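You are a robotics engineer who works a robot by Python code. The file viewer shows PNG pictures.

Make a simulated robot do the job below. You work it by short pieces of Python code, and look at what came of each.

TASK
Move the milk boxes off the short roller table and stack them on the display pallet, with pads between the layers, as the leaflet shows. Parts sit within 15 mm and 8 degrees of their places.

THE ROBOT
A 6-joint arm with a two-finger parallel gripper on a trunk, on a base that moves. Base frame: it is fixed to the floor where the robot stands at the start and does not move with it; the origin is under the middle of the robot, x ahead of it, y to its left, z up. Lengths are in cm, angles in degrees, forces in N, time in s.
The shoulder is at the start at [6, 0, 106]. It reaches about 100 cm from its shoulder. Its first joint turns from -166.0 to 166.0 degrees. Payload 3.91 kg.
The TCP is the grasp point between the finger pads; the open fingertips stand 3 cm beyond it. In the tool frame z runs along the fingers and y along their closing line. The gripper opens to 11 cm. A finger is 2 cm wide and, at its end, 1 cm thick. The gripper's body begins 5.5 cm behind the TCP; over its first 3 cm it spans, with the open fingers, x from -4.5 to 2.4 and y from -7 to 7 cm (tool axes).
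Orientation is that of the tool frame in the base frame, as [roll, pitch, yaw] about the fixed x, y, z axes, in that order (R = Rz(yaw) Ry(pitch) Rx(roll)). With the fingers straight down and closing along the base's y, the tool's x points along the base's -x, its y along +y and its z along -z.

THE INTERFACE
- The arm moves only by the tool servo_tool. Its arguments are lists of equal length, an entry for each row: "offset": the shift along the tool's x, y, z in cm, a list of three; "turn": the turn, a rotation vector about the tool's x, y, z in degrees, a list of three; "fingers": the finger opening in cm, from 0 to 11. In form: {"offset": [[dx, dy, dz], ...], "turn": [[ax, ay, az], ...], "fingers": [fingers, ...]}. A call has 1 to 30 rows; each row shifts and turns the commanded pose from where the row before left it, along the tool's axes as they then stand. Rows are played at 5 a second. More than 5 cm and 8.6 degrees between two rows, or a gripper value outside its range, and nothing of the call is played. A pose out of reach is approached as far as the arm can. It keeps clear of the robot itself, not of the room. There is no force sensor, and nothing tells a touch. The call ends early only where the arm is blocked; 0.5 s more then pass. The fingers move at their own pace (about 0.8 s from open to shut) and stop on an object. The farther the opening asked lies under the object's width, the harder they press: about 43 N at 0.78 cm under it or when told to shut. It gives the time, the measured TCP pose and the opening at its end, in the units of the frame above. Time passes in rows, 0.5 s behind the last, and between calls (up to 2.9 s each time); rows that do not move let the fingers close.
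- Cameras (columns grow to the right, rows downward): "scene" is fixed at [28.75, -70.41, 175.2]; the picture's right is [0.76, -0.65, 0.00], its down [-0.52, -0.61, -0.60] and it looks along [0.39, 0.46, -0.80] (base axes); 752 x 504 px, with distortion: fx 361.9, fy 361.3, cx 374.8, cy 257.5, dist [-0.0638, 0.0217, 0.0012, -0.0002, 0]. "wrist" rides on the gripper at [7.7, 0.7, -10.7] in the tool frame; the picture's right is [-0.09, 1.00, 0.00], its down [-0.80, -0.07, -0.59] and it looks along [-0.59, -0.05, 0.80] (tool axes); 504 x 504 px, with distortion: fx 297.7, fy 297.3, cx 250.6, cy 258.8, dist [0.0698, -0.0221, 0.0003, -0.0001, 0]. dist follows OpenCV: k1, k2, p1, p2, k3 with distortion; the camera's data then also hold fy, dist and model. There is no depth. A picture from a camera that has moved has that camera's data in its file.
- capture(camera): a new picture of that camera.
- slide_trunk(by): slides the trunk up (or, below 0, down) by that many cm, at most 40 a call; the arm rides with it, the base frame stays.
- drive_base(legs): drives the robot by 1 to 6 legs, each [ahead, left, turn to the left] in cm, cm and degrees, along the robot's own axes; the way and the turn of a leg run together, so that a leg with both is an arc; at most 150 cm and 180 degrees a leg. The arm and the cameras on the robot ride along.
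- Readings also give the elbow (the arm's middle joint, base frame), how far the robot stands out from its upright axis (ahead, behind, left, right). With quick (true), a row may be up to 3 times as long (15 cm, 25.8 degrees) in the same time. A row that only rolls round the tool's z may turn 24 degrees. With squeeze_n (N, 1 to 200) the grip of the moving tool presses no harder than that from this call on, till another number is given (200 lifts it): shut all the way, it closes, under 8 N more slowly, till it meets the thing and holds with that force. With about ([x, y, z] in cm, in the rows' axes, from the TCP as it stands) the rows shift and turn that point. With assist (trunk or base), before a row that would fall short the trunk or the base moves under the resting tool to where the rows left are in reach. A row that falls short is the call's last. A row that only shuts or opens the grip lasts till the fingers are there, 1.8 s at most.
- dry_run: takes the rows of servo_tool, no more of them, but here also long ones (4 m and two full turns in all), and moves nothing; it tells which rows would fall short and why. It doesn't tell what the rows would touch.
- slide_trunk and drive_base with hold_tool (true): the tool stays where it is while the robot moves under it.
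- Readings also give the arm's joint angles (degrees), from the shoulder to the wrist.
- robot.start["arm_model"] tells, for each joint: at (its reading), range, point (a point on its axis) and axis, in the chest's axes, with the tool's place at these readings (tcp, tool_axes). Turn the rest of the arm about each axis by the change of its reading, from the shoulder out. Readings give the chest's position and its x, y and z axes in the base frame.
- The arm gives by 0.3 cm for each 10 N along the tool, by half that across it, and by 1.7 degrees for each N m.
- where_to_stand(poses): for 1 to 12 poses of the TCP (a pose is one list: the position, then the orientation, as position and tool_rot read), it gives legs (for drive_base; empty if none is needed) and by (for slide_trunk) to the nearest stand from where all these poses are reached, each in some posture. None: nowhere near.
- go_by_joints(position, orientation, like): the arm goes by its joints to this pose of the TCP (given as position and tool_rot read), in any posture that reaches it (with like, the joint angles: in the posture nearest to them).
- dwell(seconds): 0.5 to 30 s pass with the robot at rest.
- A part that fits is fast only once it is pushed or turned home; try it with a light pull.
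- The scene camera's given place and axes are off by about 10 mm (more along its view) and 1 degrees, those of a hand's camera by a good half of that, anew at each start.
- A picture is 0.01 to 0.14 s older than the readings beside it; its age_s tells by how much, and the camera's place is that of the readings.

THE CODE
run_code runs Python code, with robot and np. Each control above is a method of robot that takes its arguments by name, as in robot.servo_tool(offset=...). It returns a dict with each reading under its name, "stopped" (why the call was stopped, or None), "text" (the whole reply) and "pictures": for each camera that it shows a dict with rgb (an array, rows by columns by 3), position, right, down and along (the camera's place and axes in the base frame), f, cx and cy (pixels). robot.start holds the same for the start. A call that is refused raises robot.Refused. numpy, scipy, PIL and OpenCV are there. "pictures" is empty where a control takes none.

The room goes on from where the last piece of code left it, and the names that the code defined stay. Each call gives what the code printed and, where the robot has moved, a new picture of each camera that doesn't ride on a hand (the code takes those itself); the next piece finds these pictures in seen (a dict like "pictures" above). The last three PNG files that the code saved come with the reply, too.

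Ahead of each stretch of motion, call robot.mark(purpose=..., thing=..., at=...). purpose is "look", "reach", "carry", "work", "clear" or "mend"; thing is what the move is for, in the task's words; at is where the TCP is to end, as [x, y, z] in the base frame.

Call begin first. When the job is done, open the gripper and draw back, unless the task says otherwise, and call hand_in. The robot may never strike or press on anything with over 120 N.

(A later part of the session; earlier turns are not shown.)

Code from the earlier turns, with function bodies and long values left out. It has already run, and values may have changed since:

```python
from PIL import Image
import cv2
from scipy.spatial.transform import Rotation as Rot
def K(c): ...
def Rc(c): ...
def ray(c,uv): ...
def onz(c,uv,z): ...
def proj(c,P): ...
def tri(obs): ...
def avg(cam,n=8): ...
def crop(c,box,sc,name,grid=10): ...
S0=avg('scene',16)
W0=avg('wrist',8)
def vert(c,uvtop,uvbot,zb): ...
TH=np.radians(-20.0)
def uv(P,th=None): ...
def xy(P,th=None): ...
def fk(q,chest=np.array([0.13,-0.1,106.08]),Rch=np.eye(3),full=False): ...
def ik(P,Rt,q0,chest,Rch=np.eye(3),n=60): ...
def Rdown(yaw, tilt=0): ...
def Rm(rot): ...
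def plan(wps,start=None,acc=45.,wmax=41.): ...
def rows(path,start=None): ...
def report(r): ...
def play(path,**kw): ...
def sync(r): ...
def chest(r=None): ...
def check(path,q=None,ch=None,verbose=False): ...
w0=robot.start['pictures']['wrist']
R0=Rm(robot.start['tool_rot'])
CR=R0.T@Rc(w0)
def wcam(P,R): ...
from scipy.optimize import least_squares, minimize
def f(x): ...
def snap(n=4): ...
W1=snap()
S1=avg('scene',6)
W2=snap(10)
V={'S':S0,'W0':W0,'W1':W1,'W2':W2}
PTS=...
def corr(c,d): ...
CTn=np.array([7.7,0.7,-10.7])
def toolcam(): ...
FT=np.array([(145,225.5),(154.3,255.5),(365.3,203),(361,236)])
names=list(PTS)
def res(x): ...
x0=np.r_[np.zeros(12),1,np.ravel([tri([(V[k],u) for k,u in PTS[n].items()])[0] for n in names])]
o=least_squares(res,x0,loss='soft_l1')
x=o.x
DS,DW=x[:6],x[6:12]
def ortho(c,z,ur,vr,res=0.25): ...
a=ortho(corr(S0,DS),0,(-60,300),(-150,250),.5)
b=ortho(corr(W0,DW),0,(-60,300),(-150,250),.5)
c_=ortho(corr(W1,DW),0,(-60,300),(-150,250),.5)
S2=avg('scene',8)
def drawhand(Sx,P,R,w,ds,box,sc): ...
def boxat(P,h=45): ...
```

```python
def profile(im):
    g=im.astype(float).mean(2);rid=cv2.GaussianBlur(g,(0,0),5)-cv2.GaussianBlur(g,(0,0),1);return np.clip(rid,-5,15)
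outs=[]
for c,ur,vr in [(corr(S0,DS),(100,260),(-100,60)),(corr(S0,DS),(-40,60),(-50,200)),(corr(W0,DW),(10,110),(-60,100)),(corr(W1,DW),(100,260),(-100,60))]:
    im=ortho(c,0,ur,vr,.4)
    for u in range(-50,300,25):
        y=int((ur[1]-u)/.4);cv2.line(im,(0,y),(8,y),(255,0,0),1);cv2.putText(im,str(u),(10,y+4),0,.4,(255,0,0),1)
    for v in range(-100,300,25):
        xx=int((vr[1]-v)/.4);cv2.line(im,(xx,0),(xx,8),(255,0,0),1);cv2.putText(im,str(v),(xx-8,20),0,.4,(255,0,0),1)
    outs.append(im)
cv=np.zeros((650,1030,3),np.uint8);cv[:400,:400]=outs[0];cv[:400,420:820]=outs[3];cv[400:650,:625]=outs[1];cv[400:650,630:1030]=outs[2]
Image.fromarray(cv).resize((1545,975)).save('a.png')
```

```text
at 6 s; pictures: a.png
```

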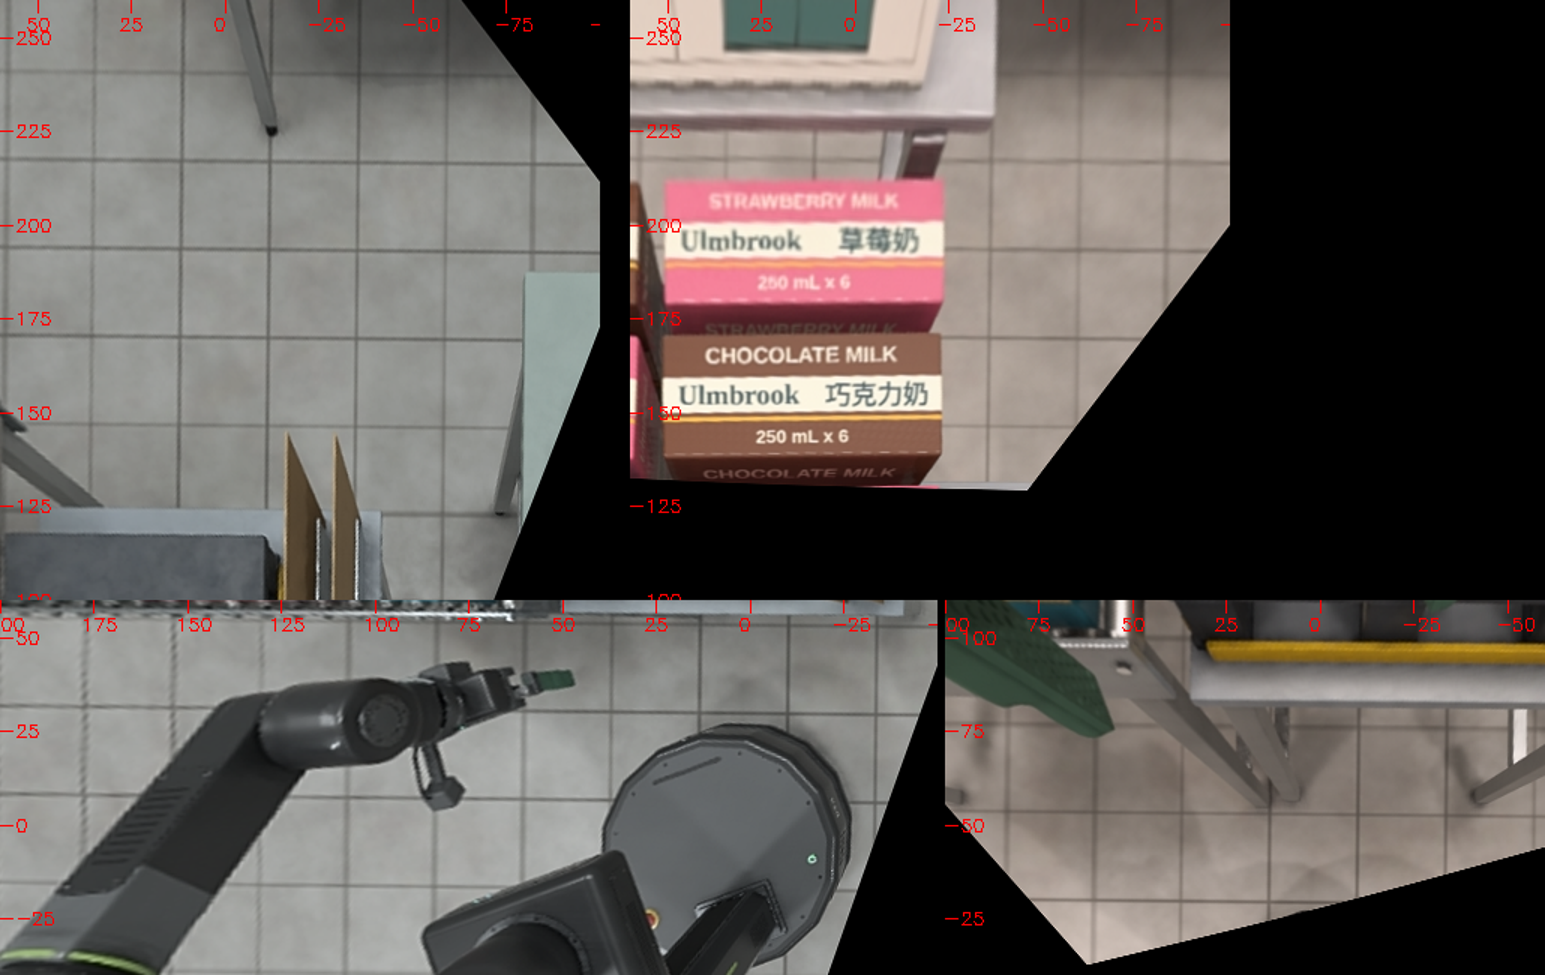

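```python
from scipy.ndimage import map_coordinates, gaussian_filter1d
def fproj(c,P):
    Pc=(np.asarray(P,float).reshape(-1,3)-c['position'])@Rc(c);xn=Pc[:,0]/Pc[:,2];yn=Pc[:,1]/Pc[:,2];r2=xn*xn+yn*yn;k=c['dist']
    d=1+k[0]*r2+k[1]*r2*r2
    return np.c_[c['f']*(xn*d+2*k[2]*xn*yn+k[3]*(r2+2*xn*xn))+c['cx'],c['fy']*(yn*d+k[2]*(r2+2*yn*yn)+2*k[3]*xn*yn)+c['cy']]
def visible(c,P,m=6):
    Pc=(P-c['position'])@Rc(c);r2=(Pc[:,0]**2+Pc[:,1]**2)/Pc[:,2]**2;p=fproj(c,P);h,w=c['rgb'].shape[:2]
    return (Pc[:,2]>0)&(r2<2)&(p[:,0]>m)&(p[:,0]<w-m)&(p[:,1]>m)&(p[:,1]<h-m)
def profs(c,P,D,half,wid=1.5):
    p=fproj(c,P);t=fproj(c,P+D*.05)-p;t/=np.linalg.norm(t,axis=1)[:,None];n=np.c_[-t[:,1],t[:,0]]
    s=np.arange(-half,half+.01,.25);out=0
    for a in np.linspace(-wid,wid,5):
        q=p[:,None,:]+n[:,None,:]*s[None,:,None]+a*t[:,None,:]
        out=out+np.stack([map_coordinates(c['rgb'][:,:,k].astype(float),[q[...,1],q[...,0]],order=3 if False else 1,mode='nearest') for k in range(3)],-1)/5
    return p,n,s,out
def peak(s,y,lim):
    y=np.where(np.abs(s)[None]<=lim,y,-1e9);i=np.clip(y.argmax(1),1,len(s)-2);k=np.arange(len(y))
    a,b,c=y[k,i-1],y[k,i],y[k,i+1];ok=(a>-1e8)&(c>-1e8)
    return s[i]+.25*np.where(ok,(a-c)/(2*(a-2*b+c)-1e-9),0),b,ok
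def ridge(c,P,D,lim=3):
    p,n,s,pr=profs(c,P,D,lim+4,3);g=pr.mean(2)
    y=gaussian_filter1d(g,10,axis=1,mode='nearest')-gaussian_filter1d(g,2.5,axis=1,mode='nearest')
    o,b,ok=peak(s,y,lim);sat=np.abs(pr-g[...,None]).max((1,2))
    ok&=(b>3)&(np.abs(g[:,:4].mean(1)-g[:,-4:].mean(1))<10)&(g[:,:4].mean(1)>95)&(g.max(1)-g[:,:4].mean(1)<14)&(sat<18)
    return p+n*o[:,None],n,ok
def edge(c,P,D,lim=2,thr=6):
    p,n,s,pr=profs(c,P,D,lim+2)
    y=np.linalg.norm(gaussian_filter1d(pr,2,axis=1,order=1,mode='nearest')*4,axis=2)
    o,b,ok=peak(s,y,lim);return p+n*o[:,None],n,ok&(b>thr)
# floor samples
FS=[];FD=[]
for i in range(-6,14):
    for j in range(-6,14):
        for t in (.3,.7): FS+= [[i,j+t],[i+t,j]];FD+=[[0,1],[1,0]]
FS=np.array(FS,float);FD=np.array(FD,float)
def floorP(g,S_=None):
    S_=FS if S_ is None else S_
    return xy(np.c_[g[0]+S_[:,0]*g[2],g[1]+S_[:,1]*g[2],np.zeros(len(S_))],TH+np.radians(g[3]))
G=np.array([6.3,13,23.4,0])
HB={'S0':(S0,W0,[(495,490),(531,470)]),'S1':(S1,W1,[(1015-540,465),(1045-540,448)]),'S2':(S2,W2,[(1545-1080,446),(1570-1080,429)])}
HP=[];HU=[]
for k,(Sx,w,pp) in HB.items():
    b=boxat(w['P']);HU+=[np.array(p)/6-.5+b[:2] for p in pp];HP+=[w['P']+w['R']@[.9,-6.4,3],w['P']+w['R']@[-.9,-6.4,3]]
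HP=np.array(HP);HU=np.array(HU);print(fproj(corr(S0,DS),HP)-HU)
xx=np.r_[x,G,np.zeros(18)]
def cams(xx):
    ds,dw=xx[:6],xx[6:12];pv=xx[-18:].reshape(3,6)
    return {k:corr(c,ds) if k=='S' else corr(c,dw+pv[int(k[1])]) for k,c in V.items()}
def res2(xx,FM):
    C=cams(xx);a=xx[12];X=xx[13:-22].reshape(-1,3);g=xx[-22:-18];r=[]
    for k in C:
        ii=[i for i,n in enumerate(names) if k in PTS[n]]
        r.append(((fproj(C[k],X[ii])-np.array([PTS[names[i]][k] for i in ii]))/(0.4 if k=='S' else 0.7)).ravel())
    r.append(((fproj(corr(toolcam(),xx[6:12]),[[a,-5.5,3],[-a,-5.5,3],[a,5.5,3],[-a,5.5,3]])-FT)/3).ravel())
    r+= [xx[:6]/[.7,.7,1.2,.7,.7,.7],xx[6:12]/[.4,.4,.6,.4,.4,.4],[(a-1)/.2],(xx[-18:].reshape(3,6)/[.12,.12,.12,.12,.12,.12]).ravel()]
    zb=X[[i for i,n in enumerate(names) if n[0]=='b' and n[1].isdigit()],2];r.append((zb-zb.mean())/.1)
    r.append(((fproj(C['S'],HP)-HU)/.8).ravel())
    for k,(ii,m,n) in FM.items(): r.append(((fproj(C[k],floorP(g,FS[ii]))-m)*n).sum(1)/.5)
    return np.concatenate(r)
for it,lim in enumerate((4,3,2,1.5)):
    C=cams(xx);FM={};g=xx[-22:-18];P=floorP(g);D=floorP(g,FS+FD*.1)-P
    for k in C:
        vi=np.where(visible(C[k],P,10))[0];m,n,ok=ridge(C[k],P[vi],D[vi],lim if k=='S' else lim*1.5);FM[k]=(vi[ok],m[ok],n[ok])
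    o=least_squares(res2,xx,loss='cauchy',f_scale=1.5,args=(FM,),x_scale='jac');xx=o.x
    print({k:len(v[0]) for k,v in FM.items()},xx[:13],xx[-22:-18],np.median(np.abs(o.fun)))
print(xx[-18:].reshape(3,6));C=cams(xx);DS,DW=xx[:6],xx[6:12]
print('sd',np.sqrt(np.diag(np.linalg.inv(o.jac.T@o.jac)))[:13])
print(fproj(C['S'],HP)-HU)
for n,X in zip(names,xx[13:-22].reshape(-1,3)): print(n,uv(X),[ (proj(C[k],X)[0]-u).round(1).tolist() for k,u in PTS[n].items()])
print(proj(corr(toolcam(),DW),[[xx[12],-5.5,3],[-xx[12],-5.5,3],[xx[12],5.5,3],[-xx[12],5.5,3]])-FT)
for k,(ii,m,n) in FM.items(): print(k,np.median(np.abs(((fproj(C[k],floorP(xx[-22:-18],FS[ii]))-m)*n).sum(1))))
```

```text
[[-3.37 -0.34]
 [-3.27 -1.12]
 [-1.57 -0.69]
 [-1.52 -1.93]
 [-0.5  -1.21]
 [-0.22 -1.97]]
{'S': 328, 'W0': 45, 'W1': 38, 'W2': 33} [ 0.78 -0.99 -0.03 -1.09  0.2   0.36 -0.31 -0.44 -0.1  -0.05  0.5   1.4   0.96] [ 5.78 14.5  23.48 -0.92] 0.26409326258882426
{'S': 357, 'W0': 46, 'W1': 43, 'W2': 42} [ 0.75 -0.97 -0.09 -1.09  0.21  0.39 -0.29 -0.48 -0.12 -0.13  0.5   1.39  0.96] [ 5.77 14.52 23.48 -0.95] 0.2873589887876221
{'S': 375, 'W0': 50, 'W1': 47, 'W2': 41} [ 0.77 -0.96 -0.13 -1.09  0.2   0.38 -0.29 -0.49 -0.08 -0.13  0.5   1.39  0.96] [ 5.75 14.49 23.48 -0.94] 0.2880493520205104
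{'S': 395, 'W0': 50, 'W1': 45, 'W2': 41} [ 0.77 -0.96 -0.14 -1.09  0.21  0.38 -0.29 -0.48 -0.08 -0.13  0.5   1.39  0.96] [ 5.74 14.48 23.48 -0.94] 0.28987949102275123
[[ 0.02 -0.08 -0.18  0.04 -0.03  0.09]
 [ 0.08  0.01 -0.05  0.04  0.02  0.04]
 [ 0.05  0.01  0.13 -0.11  0.12 -0.27]]
sd [0.2  0.1  0.23 0.02 0.08 0.1  0.11 0.08 0.16 0.1  0.13 0.13 0.08]
[[-0.32  0.08]
 [-0.29 -0.71]
 [-0.21  0.08]
 [-0.2  -1.15]
 [-0.11 -0.39]
 [ 0.14 -1.14]]
fa_fl [112.8   28.77  89.72] [[0.1, 0.2], [0.3, 0.8], [0.0, -0.2]]
fa_bl [116.27  28.66  95.54] [[0.7, -0.3], [-0.0, 0.3], [0.0, -0.5]]
fa_br [115.72  19.56  95.8 ] [[-0.1, 0.2], [0.2, 0.3]]
fa_fr [112.57  19.59  89.67] [[-0.1, 0.2], [0.1, 0.3]]
l_bl [112.66  57.94  88.66] [[-0.2, -0.0], [-0.1, -0.2], [-0.0, 0.1]]
l_br [111.87  15.77  88.75] [[-0.2, 0.5], [0.2, 0.5]]
st_l [111.47  62.92  87.83] [[-0.1, 0.2], [-0.0, 0.1], [0.0, 0.1]]
st_r [110.53  10.82  87.96] [[-0.1, 0.1], [0.1, 0.1]]
g1 [117.27  46.94  96.89] [[-0.0, 0.1], [-0.0, -0.1], [-0.0, -0.0]]
g2 [122.02  46.94 104.48] [[0.2, 0.4], [-0.3, -0.1], [-0.2, 0.5]]
g3 [121.42  26.53 104.63] [[-0.1, 0.1], [0.4, 0.1], [0.1, 0.2]]
r7 [119.31  31.66 100.91] [[-0.1, -0.4], [0.2, 0.2], [0.4, -0.3]]
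r4 [123.15  21.37 108.3 ] [[-0.0, -0.1], [0.0, -0.0]]
g4 [112.88  46.95  89.3 ] [[-0.1, 0.1], [0.1, -0.4], [0.0, -0.2]]
g5 [112.69  31.74  89.29] [[0.1, -0.0], [-0.0, 0.6], [-0.2, 0.3]]
b15a [99.28 33.11 86.83] [[-0.3, 0.1], [-0.0, 0.3]]
b15b [107.78  32.99  86.83] [[-0.1, -0.3], [-0.2, -0.0]]
b15c [107.66  13.71  86.86] [[0.2, -0.4], [-0.1, -0.5]]
b15d [99.14 13.72 86.86] [[0.1, -0.1], [-0.0, -0.1]]
b14a [88.57 33.22 86.88] [[0.1, 0.2], [0.1, -0.0]]
b14b [96.94 33.21 86.9 ] [[0.4, 0.1], [0.2, -0.2]]
b14c [97.05 13.9  86.84] [[0.2, -0.4], [-0.1, -0.2]]
b14d [88.64 13.85 86.86] [[0.5, -0.3], [-0.0, -0.2]]
b24b [97.84 54.54 86.84] [[-0.3, -0.1], [-0.1, 0.1]]
b24c [96.99 34.94 86.84] [[-0.1, -0.1], [-0.1, 0.1]]
b24d [88.37 35.34 86.85] [[0.1, -0.3], [-0.1, -0.1]]
b25a [99.83 54.47 86.86] [[-0.1, 0.5], [0.2, 0.3]]
b25b [108.28  54.32  86.89] [[0.6, -0.2], [-0.0, -0.9]]
b25c [107.71  34.92  86.85] [[-0.0, -0.2], [-0.1, -0.1]]
b25d [99.05 34.92 86.87] [[0.1, 0.1], [0.1, -0.1]]
pal_fl [60.17 10.27 74.9 ] [[-0.0, -0.2], [-0.2, -0.1]]
tab_fl [55.14 11.24 65.15] [[-0.0, 0.1], [0.1, 0.1]]
rail [53.56 11.34 77.81] [[-0.0, -0.8], [-0.3, -0.2]]
y1 [ 58.78 -28.23  67.4 ] [[0.2, -0.2], [-0.1, -0.4]]
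y2 [59.41  8.91 66.93] [[-0.0, 0.2], [0.2, 0.2]]
bar1 [58.08 14.84 76.81] [[0.0, 0.1], [0.1, 0.1]]
bar2 [57.93 14.79 79.46] [[0.1, 1.2], [0.2, 0.2]]
bar3 [62.66 14.53 79.72] [[0.1, 0.4], [0.3, 0.2]]
bar4 [62.67 14.38 77.02] [[0.0, 0.3], [0.3, 0.2]]
[[-1.21  0.01]
 [ 0.68  0.21]
 [-3.91  0.29]
 [-4.04  0.08]]
S 0.1442683429201497
W0 0.18324817884224623
W1 0.11219666149207595
W2 0.22305960627411345
at 6 s; pictures: none, as the robot has not moved
```

```python
SC=lambda c: corr(c,DS)
WC=lambda c: corr(c,DW)
def rectpts(p,L,Wd,z,spec):
    # p=(x,y,yaw); local a across (width), b along (length); spec rows: a,b fractions, da,db
    Rz=Rot.from_euler('z',p[2],degrees=True).as_matrix()
    P=np.c_[spec[:,0]*Wd,spec[:,1]*L,np.zeros(len(spec))]@Rz.T+[p[0],p[1],z]
    return P,np.c_[spec[:,2:4],np.zeros(len(spec))]@Rz.T
def mkspec(nl=9,nw=4):
    s=[]
    for sg in (-.5,.5):
        s+=[[sg,t,0,1] for t in np.linspace(-.42,.42,nl)]+[[t,sg,1,0] for t in np.linspace(-.36,.36,nw)]
    return np.array(s)
SPEC=mkspec()
init={(1,1):(314,222),(1,2):(346.5,216),(1,3):(375.5,207),(1,4):(404.5,199.5),(1,5):(433,192),
(2,1):(299.5,181.5),(2,2):(328.5,175),(2,3):(356,167.5),(2,4):(383,161.5),(2,5):(408.5,155.3),
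(3,1):(287.5,146.5),(3,2):(314.3,141),(3,3):(339.5,135),(3,4):(365,130),(3,5):(389,125),(4,1):(277.8,117.7),(4,2):(302.3,113),(4,3):(326,108)}
COL=dict(zip(init,'T B P B P P B T P B T T P T P T B B'.split()))
cS=SC(S0);ZT=86.85;BL,BW=19.35,8.45
BOX={k:np.r_[onz(cS,[v],ZT)[0][:2],-21.] for k,v in init.items()}
def fitrect(c,p,L,Wd,z,spec=SPEC,lims=(3,2,1.2),free=False,mask=None):
    p=np.r_[p[:3],L,Wd].astype(float)
    for lim in lims:
        P,D=rectpts(p,p[3],p[4],z,spec);m,n,ok=edge(c,P,D,lim);ok&=visible(c,P,3)
        if mask is not None: ok&=mask(fproj(c,P))
        def f(q):
            q=np.r_[q,L,Wd] if not free else q
            return np.r_[((fproj(c,rectpts(q,q[3],q[4],z,spec)[0])-m)*n).sum(1)[ok]/.3,(q[:3]-p[:3])/[3,3,5]]
        o=least_squares(f,p if free else p[:3],loss='cauchy');p[:len(o.x)]=o.x
    return p,np.median(np.abs(o.fun))*.3,ok.sum()
for k in BOX:
    p,e,n=fitrect(cS,BOX[k],BL,BW,ZT);BOX[k]=p[:3];pf=fitrect(cS,p,BL,BW,ZT,lims=(1.2,1),free=True)[0]
    print(k,COL[k],uv([*p[:2],0],np.radians(-21))[:2],'yaw %.1f'%p[2],'res %.2f'%e,n,'free',pf[3:],uv([*(pf[:2]-p[:2]),0])[:2])
PS=mkspec(20,15)
for z in (74,74.5,75,75.5):
    p0=np.r_[onz(cS,[(327.5,276.3),(410,251.5),(463.5,355.5),(366,391.5)],z).mean(0)[:2],-21]
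    p,e,n=fitrect(cS,p0,40,30,z,PS,free=True);print(z,p,uv([*p[:2],0],np.radians(-21)),e,n)
def overlay(c,box,sc,polys,name=None):
    im=np.array(Image.fromarray(c['rgb']).crop(box).resize(((box[2]-box[0])*sc,(box[3]-box[1])*sc),Image.BICUBIC))
    for Pl in polys:
        Pl=np.array(Pl);Q=np.vstack([np.linspace(Pl[i],Pl[(i+1)%len(Pl)],12) for i in range(len(Pl))])
        if ((Q-c['position'])@Rc(c))[:,2].min()<1: continue
        q=(fproj(c,Q)-box[:2]+.5)*sc;cv2.polylines(im,[np.clip(q*8,-1e6,1e6).astype(np.int32)],True,(0,255,0),1,cv2.LINE_AA,3)
    if name: Image.fromarray(im).save(name)
    return im
CS4=np.array([[-.5,-.5,0,0],[.5,-.5,0,0],[.5,.5,0,0],[-.5,.5,0,0]])
def corners(p,L,Wd,z): return rectpts(p,L,Wd,z,CS4)[0]
overlay(cS,(255,85,480,400),5,[corners(b,BL,BW,ZT) for b in BOX.values()]+[corners(p,p[3],p[4],75.5)],'a.png')
overlay(WC(W1),(0,0,504,200),3,[corners(b,BL,BW,ZT) for b in BOX.values()],'b.png');
```

```text
(1, 1) T [60.33 25.11] yaw -23.0 res 0.09 24 free [19.48  8.45] [0.   0.02]
(1, 2) B [71.07 25.08] yaw -21.8 res 0.16 25 free [19.55  8.34] [-0.    0.03]
(1, 3) P [81.74 25.1 ] yaw -19.3 res 0.16 26 free [19.56  8.56] [0.   0.04]
(1, 4) B [92.45 25.11] yaw -19.7 res 0.10 26 free [19.55  8.51] [0.   0.03]
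(1, 5) P [103.14  25.13] yaw -20.1 res 0.13 26 free [19.52  8.57] [0.02 0.03]
(2, 1) P [60.33 46.45] yaw -20.0 res 0.13 24 free [19.54  8.68] [-0.07  0.03]
(2, 2) B [71.05 46.41] yaw -19.6 res 0.10 25 free [19.64  8.39] [-0.    0.05]
(2, 3) T [81.72 46.44] yaw -20.2 res 0.13 26 free [19.63  8.52] [0.   0.05]
(2, 4) P [92.44 46.45] yaw -22.6 res 0.18 26 free [19.62  8.59] [0.   0.05]
(2, 5) B [103.12  46.4 ] yaw -21.9 res 0.07 23 free [19.6   8.51] [0.01 0.06]
(3, 1) T [60.35 67.74] yaw -19.3 res 0.19 20 free [19.65  8.48] [-0.    0.05]
(3, 2) T [71.01 67.73] yaw -19.3 res 0.08 26 free [19.69  8.48] [0.   0.05]
(3, 3) P [81.68 67.72] yaw -22.4 res 0.13 24 free [19.74  8.56] [0.02 0.1 ]
(3, 4) T [92.39 67.66] yaw -21.2 res 0.03 22 free [20.06  8.5 ] [0.01 0.33]
(3, 5) P [103.11  67.78] yaw -20.4 res 0.12 26 free [19.53  8.55] [0.01 0.02]
(4, 1) T [60.21 89.04] yaw -22.8 res 0.19 23 free [19.76  8.67] [0.03 0.09]
(4, 2) B [71.   89.03] yaw -20.0 res 0.13 22 free [19.72  8.42] [0.01 0.08]
(4, 3) B [81.01 89.19] yaw -16.8 res 0.28 21 free [20.    8.28] [0.08 0.11]
74 [ 66.98 -33.88 -20.96  40.9   31.04] [74.67 -7.62  0.  ] 0.06324612037714367 68
74.5 [ 66.8  -34.05 -20.96  40.7   30.89] [74.57 -7.85  0.  ] 0.06324824196052688 68
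75 [ 66.62 -34.23 -20.96  40.5   30.74] [74.46 -8.09  0.  ] 0.06324883061035139 68
75.5 [ 66.43 -34.41 -20.96  40.3   30.58] [74.35 -8.32  0.  ] 0.06324972745517952 68
at 6 s; pictures: a.png, b.png
```

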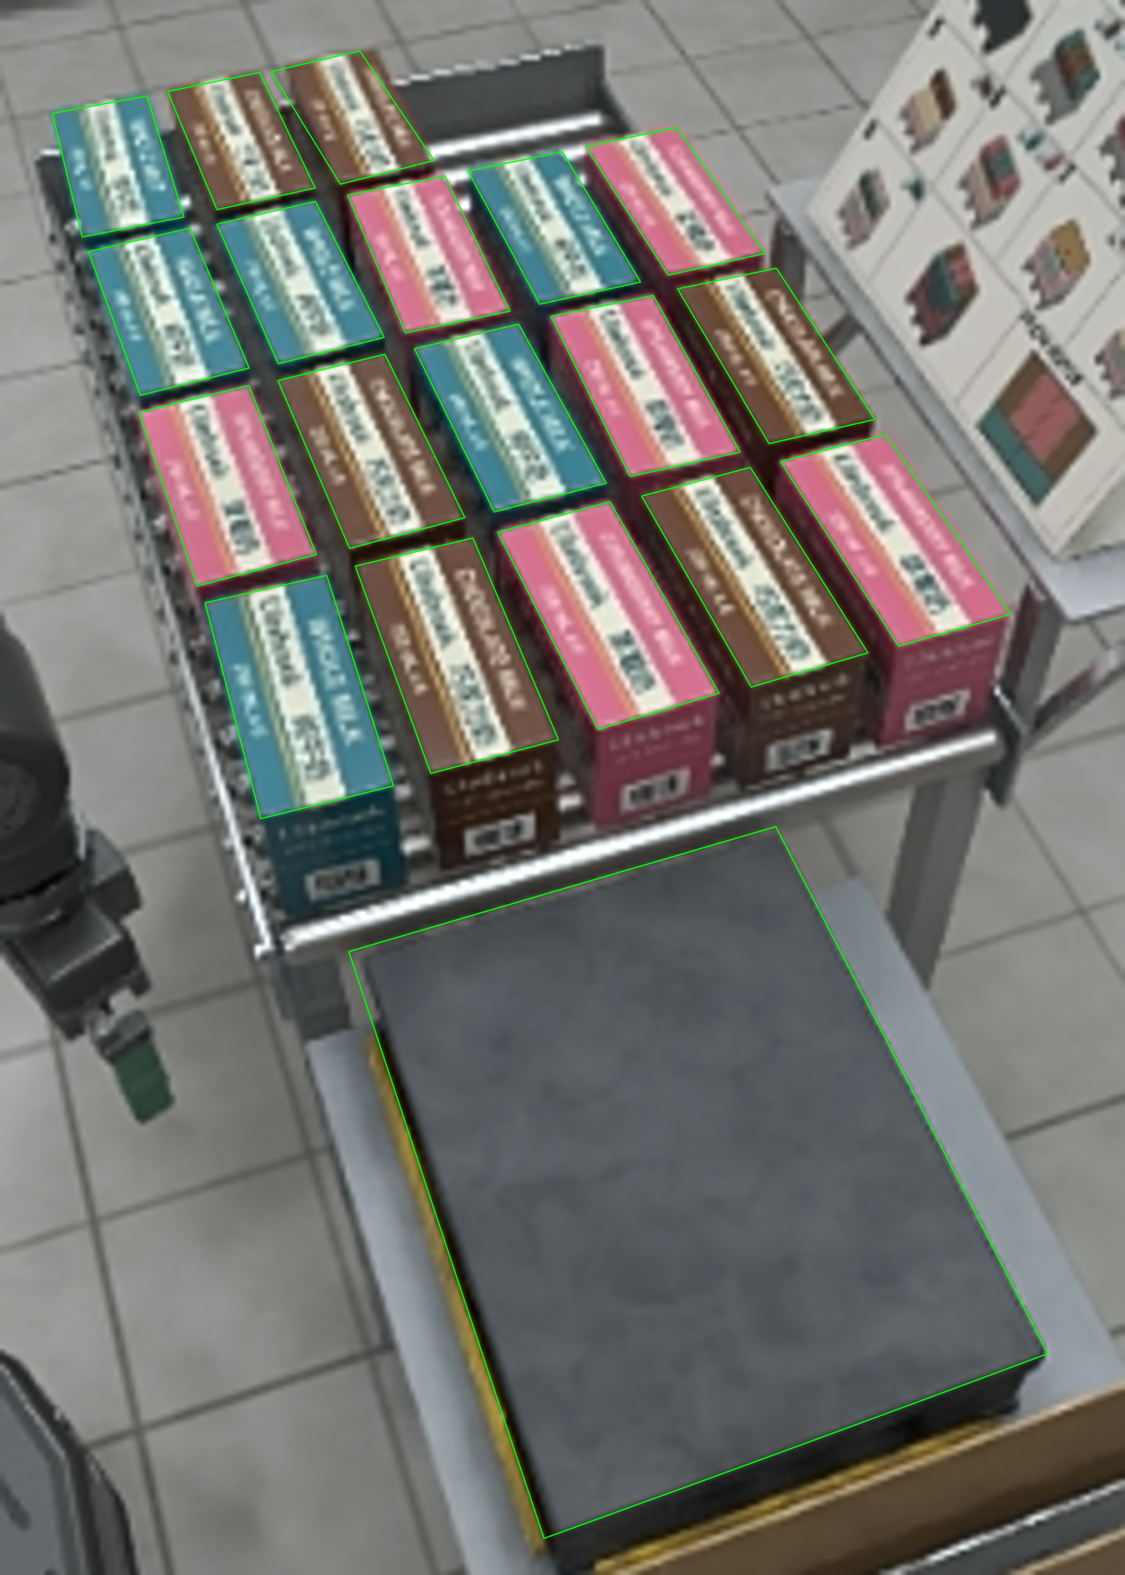

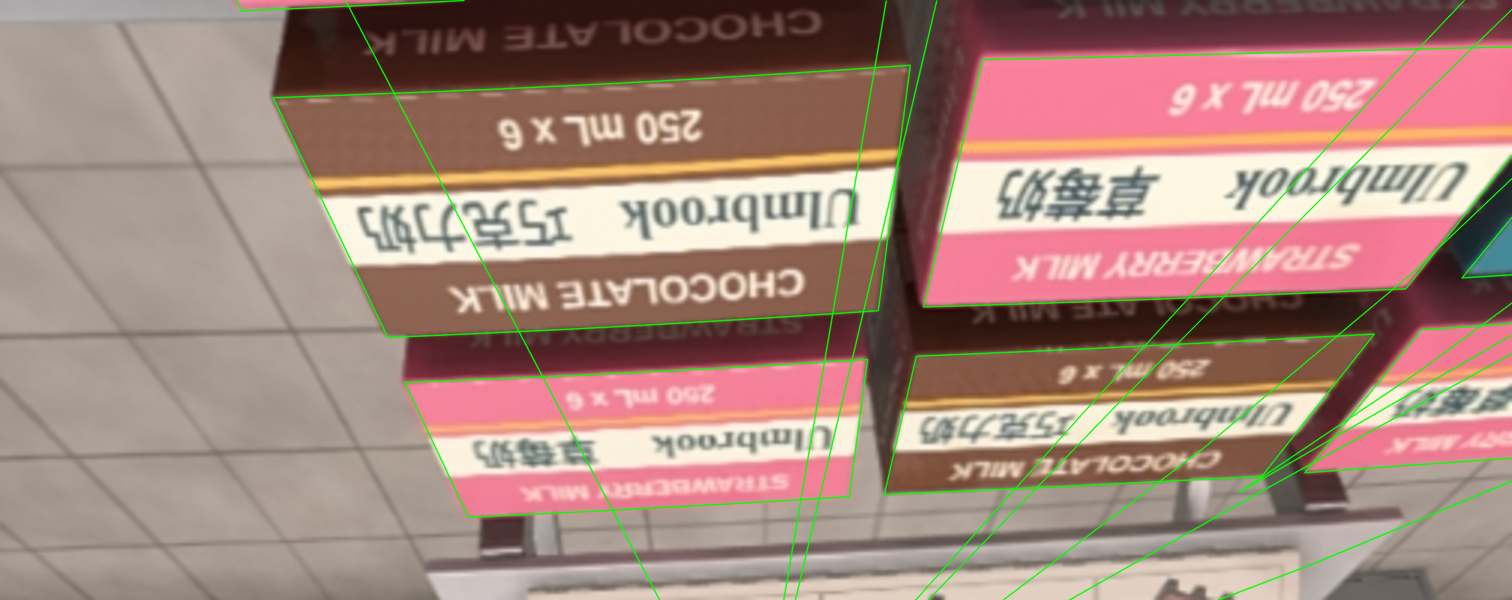

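```python
TH=np.radians(-20.95)
tc=corr(toolcam(),DW)
def onx(c,uvs,x0):
    d=ray(c,uvs);t=(x0-c['position'][0])/d[:,0];return c['position']+d*t[:,None]
crop(W1,(340,185,504,335),7,'a.png',10)
crop(W1,(0,205,170,360),7,'b.png',10)
print(onx(tc,[(365.3,203),(375,200.5),(385,202),(395,213),(405,227.5),(413,230),(422,230),(440,251),(470,282),(495,305)],.96))
print(onx(tc,[(145,225.5),(130,226),(122,231),(108,257),(100,261),(92,263),(70,300),(42,338)],.96))
print(onx(tc,[(361,236),(410,317)],-.96),onx(tc,[(154.3,255.5),(119,342)],-.96))
cS=SC(S0)
for a,b in [((373.5,230.5),(373.5,250)),((433.5,213.7),(430.5,233.5)),((340,239),(342.5,258.7))]:
    T=onz(cS,[a],ZT)[0];d=ray(cS,b)[0];t=np.dot(T[:2]-cS['position'][:2],d[:2])/np.dot(d[:2],d[:2]);print(cS['position']+t*d)
crop(S0,(315,240,475,410),8,'c.png',10)
```

```text
[[ 0.96  5.68  2.99]
 [ 0.96  6.2   3.14]
 [ 0.96  6.58  2.87]
 [ 0.96  6.59  1.73]
 [ 0.96  6.49  0.45]
 [ 0.96  6.71  0.2 ]
 [ 0.96  7.03  0.13]
 [ 0.96  6.97 -1.37]
 [ 0.96  6.98 -3.12]
 [ 0.96  7.06 -4.15]]
[[ 0.96 -5.43  2.99]
 [ 0.96 -6.24  3.09]
 [ 0.96 -6.5   2.64]
 [ 0.96 -6.39  0.41]
 [ 0.96 -6.64  0.16]
 [ 0.96 -6.95  0.06]
 [ 0.96 -6.82 -2.21]
 [ 0.96 -6.89 -3.92]]
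[[-0.96  5.7   2.97]
 [-0.96  5.69 -2.75]] [[-0.96 -5.54  3.03]
 [-0.96 -5.51 -2.77]]
[ 77.92 -13.52  76.42]
[ 97.98 -21.23  76.55]
[67.7  -9.32 76.15]
at 6 s; pictures: a.png, b.png, c.png
```

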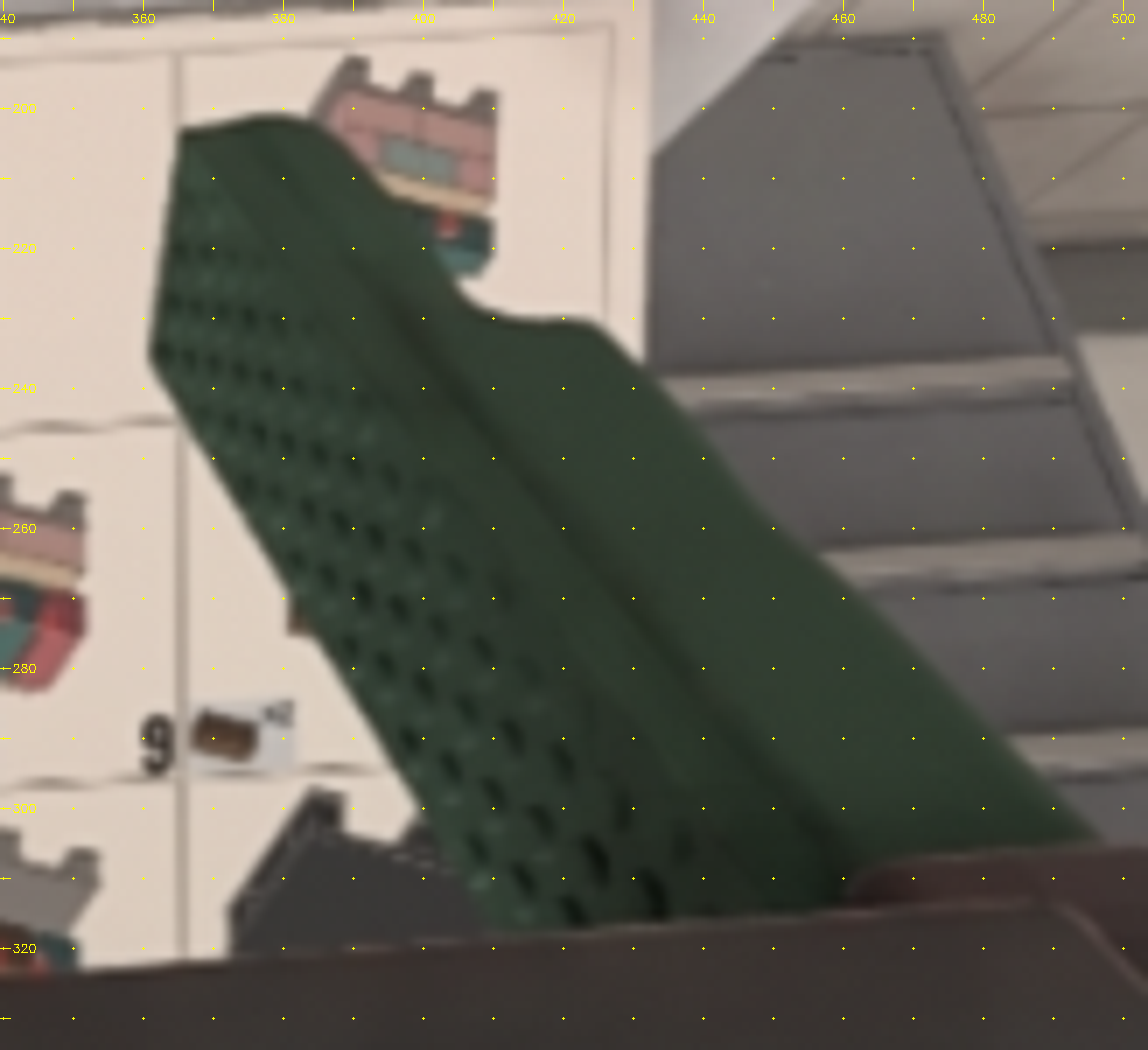

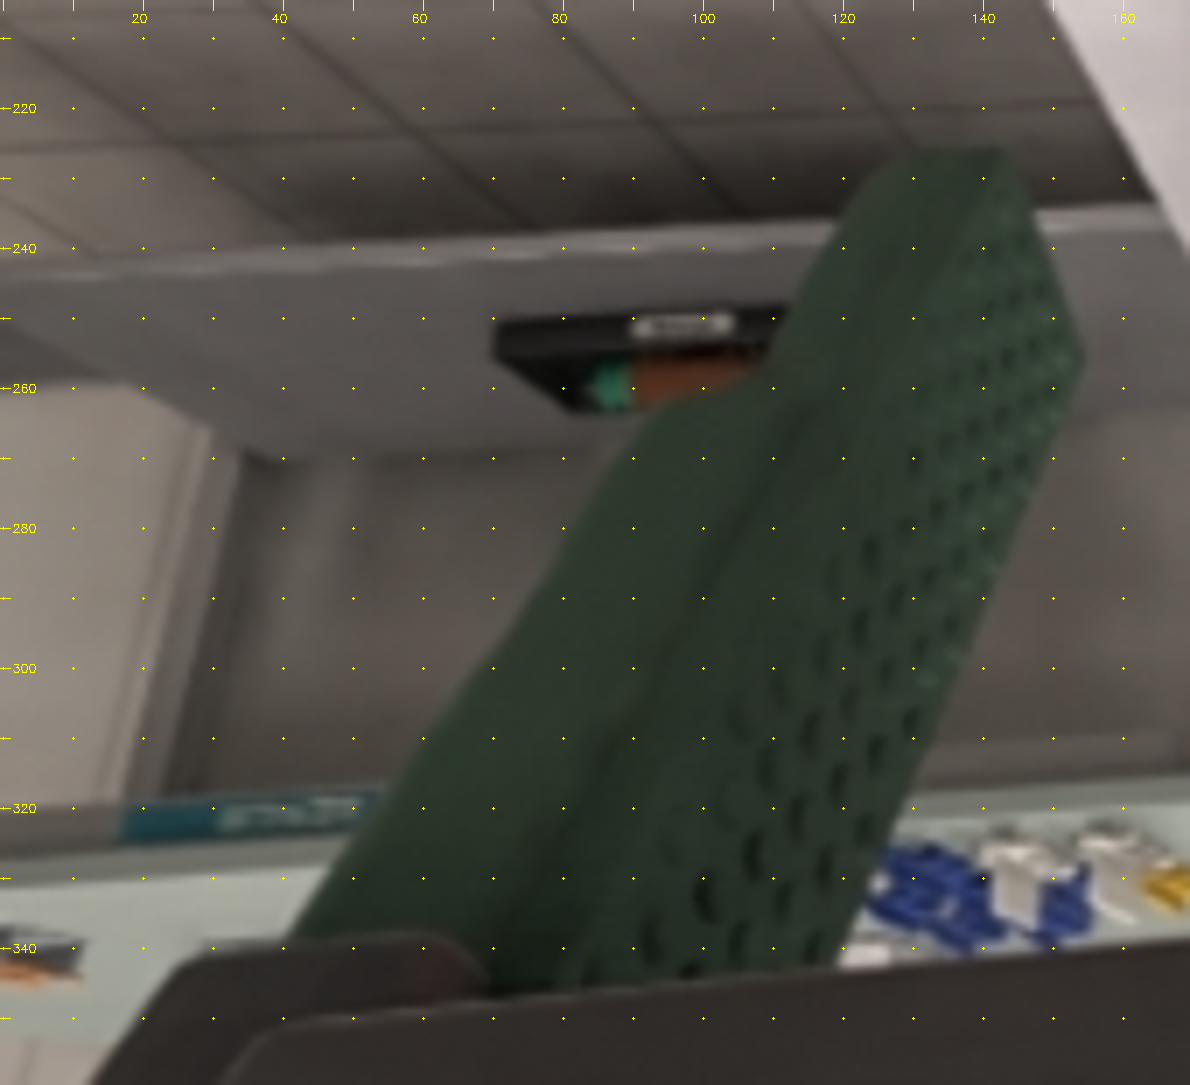

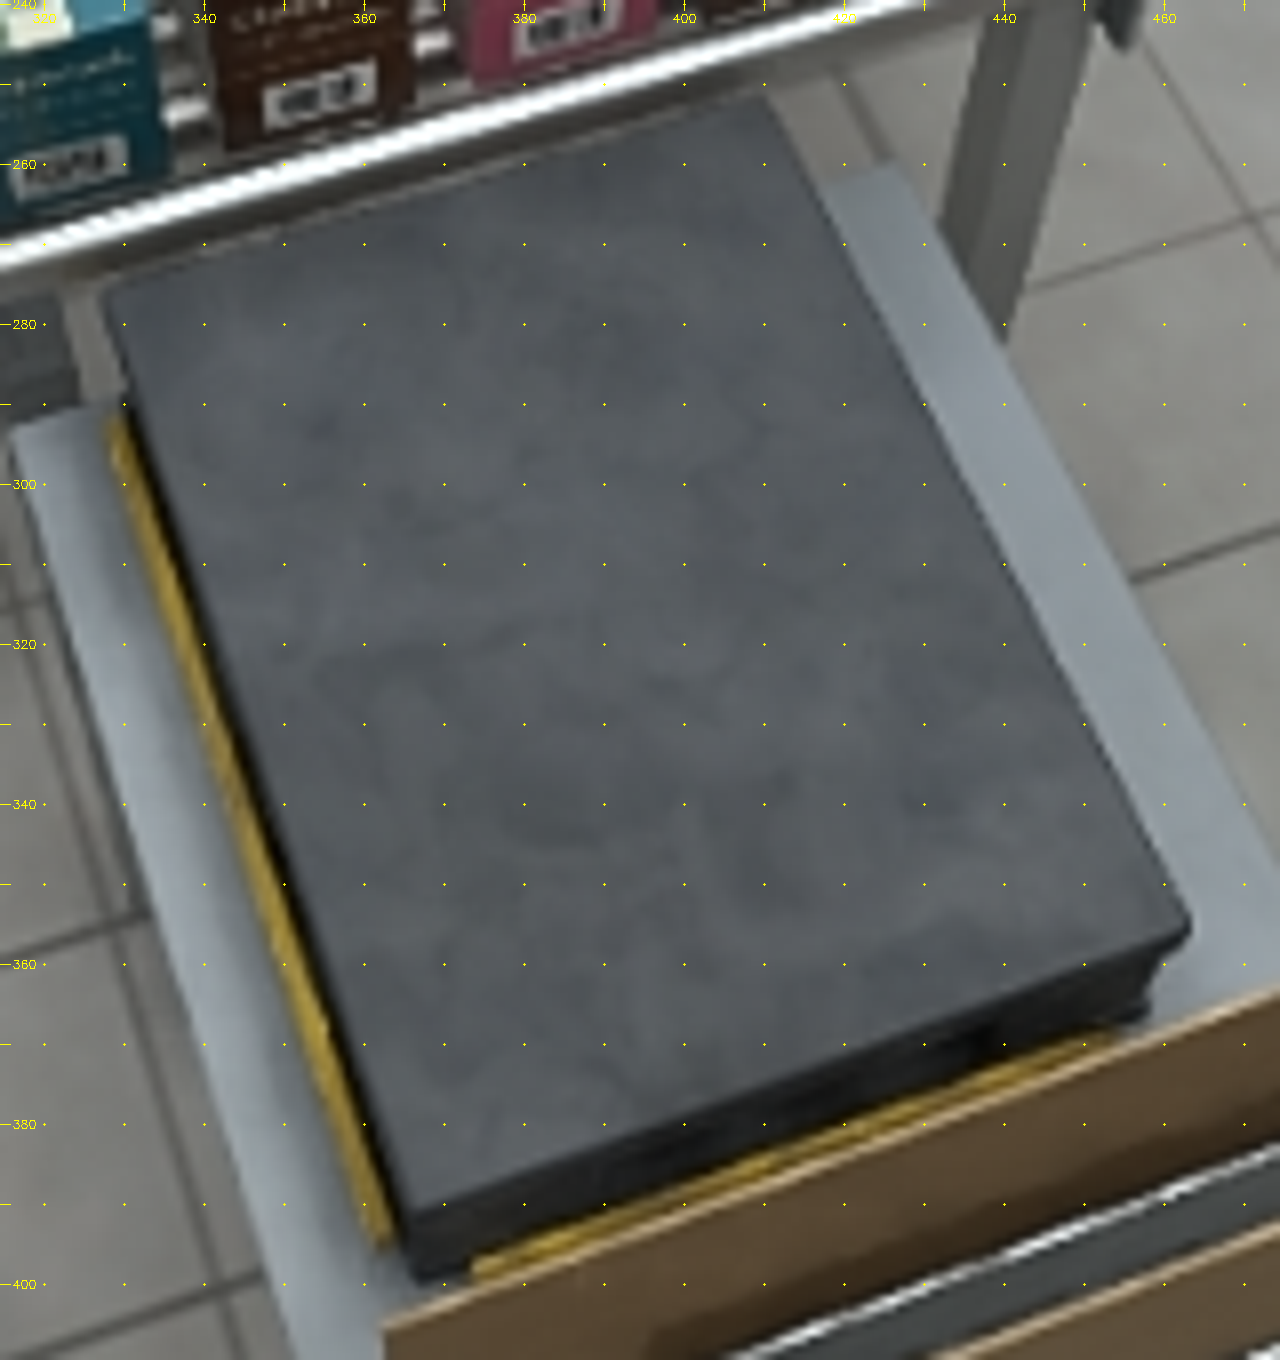

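```python
def handmask(p,w=11):
    # True where the wrist picture is free of the open hand
    m=np.ones((504,504),np.uint8)
    cv2.fillPoly(m,[np.array([[0,335],[500,298],[504,504],[0,504]])],0)
    for sy in (-1,1):
        Q=np.array([[a,sy*(w/2+b),z] for a in (-1.1,1.1) for b in (-.15,1.6) for z in (3.2,-4)])
        cv2.fillPoly(m,[cv2.convexHull(fproj(tc,Q).astype(np.int32))],0)
    m=cv2.erode(m,np.ones((5,5),np.uint8));q=np.clip(p.round().astype(int),0,503);return m[q[:,1],q[:,0]]>0
Pc_=onz(cS,[(327.5,275.8),(409.9,251.1),(463.6,354.8),(365.9,391.1)],75);print(uv(Pc_))
PAL=np.r_[Pc_.mean(0)[:2],-20.95,40.3,30.1,75]
def fitmulti(views,p,spec,lims=(1.5,1,1),fix=None):
    p=np.array(p,float)
    for lim in lims:
        M=[]
        for c,mask,sc_ in views:
            P,D=rectpts(p,p[3],p[4],p[5],spec);m,n,ok=edge(c,P,D,lim*sc_,2.5);ok&=visible(c,P,3)
            if mask: ok&=mask(fproj(c,P))
            M.append((c,m,n,ok,sc_))
        f=lambda q: np.concatenate([((fproj(c,rectpts(q,q[3],q[4],q[5],spec)[0])-m)*n).sum(1)[ok]/(.2*sc_) for c,m,n,ok,sc_ in M]+[(q-p)/(np.ones(6)*5 if fix is None else fix)])
        o=least_squares(f,p,loss='cauchy');p=o.x
    return p,[int(x[3].sum()) for x in M],np.median(np.abs(o.fun))
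PAL,nn,e=fitmulti([(cS,None,1),(C['W0'],handmask,2.5)],PAL,mkspec(30,30));print(PAL,uv([*PAL[:2],PAL[5]]),nn,e)
a=overlay(cS,(315,240,475,410),5,[corners(PAL,*PAL[3:])]);b=overlay(C['W0'],(0,130,340,360),3,[corners(PAL,*PAL[3:])])
cv=np.zeros((850,1820,3),np.uint8);cv[:,:800]=a;cv[:690,800:]=b;Image.fromarray(cv).save('a.png')
# rectify the top view
X=dict(zip(names,xx[13:-22].reshape(-1,3)));Lp=np.array([X[n] for n in names[:15] if n[:2]!='st']);c0=Lp.mean(0);nrm=np.linalg.svd(Lp-c0)[2][2]
ex=X['l_br']-X['l_bl'];ex-=nrm*(ex@nrm);ex/=np.linalg.norm(ex);ey=np.cross(nrm,ex);ey*=np.sign(ey[2])
org=X['fa_fl']-nrm*((X['fa_fl']-c0)@nrm)
gx,gy=np.meshgrid(np.arange(-.5,9.7,.0125),np.arange(7.5,-.5,-.0125));Pw=org+gx.reshape(-1,1)*ex+gy.reshape(-1,1)*ey
ims=[]
for k in ('W1','W2'):
    q=fproj(C[k],Pw).astype(np.float32);ims.append(cv2.remap(C[k]['rgb'],q[:,0].reshape(gx.shape),q[:,1].reshape(gx.shape),cv2.INTER_CUBIC))
Image.fromarray(np.hstack(ims)).save('b.png')
for im in ims:
    for nm,prof,co in (('row',im[200:350].astype(float).mean(0),gx[0]),('row2',im[480:540].astype(float).mean(0),gx[0]),('col',im[:,70:160].astype(float).mean(1),gy[:,0])):
        g=np.linalg.norm(gaussian_filter1d(prof,1.5,axis=0,order=1),axis=1)
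        print(nm,[(round(co[i],2),round(g[i],1)) for i in range(2,len(g)-2) if g[i]>.6 and g[i]==g[max(0,i-4):i+5].max()])
```

```text
[[ 60.02  11.32  75.  ]
 [ 89.7   11.51  75.  ]
 [ 89.77 -28.28  75.  ]
 [ 59.85 -28.4   75.  ]]
[ 66.78 -34.52 -20.98  40.34  29.91  75.43] [74.71 -8.36 75.43] [120, 39] 0.43644858249217666
row [(np.float64(-0.02), np.float64(7.3)), (np.float64(0.1), np.float64(7.1)), (np.float64(2.18), np.float64(2.9)), (np.float64(2.39), np.float64(1.6)), (np.float64(2.59), np.float64(2.1)), (np.float64(4.36), np.float64(2.6)), (np.float64(4.58), np.float64(1.7)), (np.float64(4.96), np.float64(1.2)), (np.float64(6.64), np.float64(1.4)), (np.float64(6.86), np.float64(1.1)), (np.float64(7.15), np.float64(3.2)), (np.float64(9.23), np.float64(8.6))]
row2 [(np.float64(0.0), np.float64(7.3)), (np.float64(0.13), np.float64(7.2)), (np.float64(4.51), np.float64(1.4)), (np.float64(4.76), np.float64(1.1)), (np.float64(8.8), np.float64(0.7)), (np.float64(8.91), np.float64(0.9)), (np.float64(9.21), np.float64(8.8))]
col [(np.float64(7.39), np.float64(3.8)), (np.float64(7.24), np.float64(4.5)), (np.float64(6.75), np.float64(11.7)), (np.float64(6.44), np.float64(1.7)), (np.float64(2.17), np.float64(1.6)), (np.float64(1.94), np.float64(2.7)), (np.float64(0.17), np.float64(4.3)), (np.float64(-0.14), np.float64(14.0)), (np.float64(-0.35), np.float64(3.5))]
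row [(np.float64(-0.07), np.float64(10.0)), (np.float64(1.9), np.float64(1.6)), (np.float64(2.05), np.float64(6.5)), (np.float64(2.34), np.float64(3.0)), (np.float64(2.48), np.float64(3.6)), (np.float64(3.43), np.float64(8.7))]
row2 [(np.float64(-0.07), np.float64(10.8)), (np.float64(2.83), np.float64(16.2))]
col [(np.float64(7.39), np.float64(6.4)), (np.float64(6.92), np.float64(17.2)), (np.float64(6.71), np.float64(4.0)), (np.float64(2.31), np.float64(2.0)), (np.float64(2.1), np.float64(5.3)), (np.float64(0.26), np.float64(7.6)), (np.float64(0.06), np.float64(23.0)), (np.float64(-0.26), np.float64(7.1)), (np.float64(-0.4), np.float64(9.4))]
at 6 s; pictures: a.png, b.png
```

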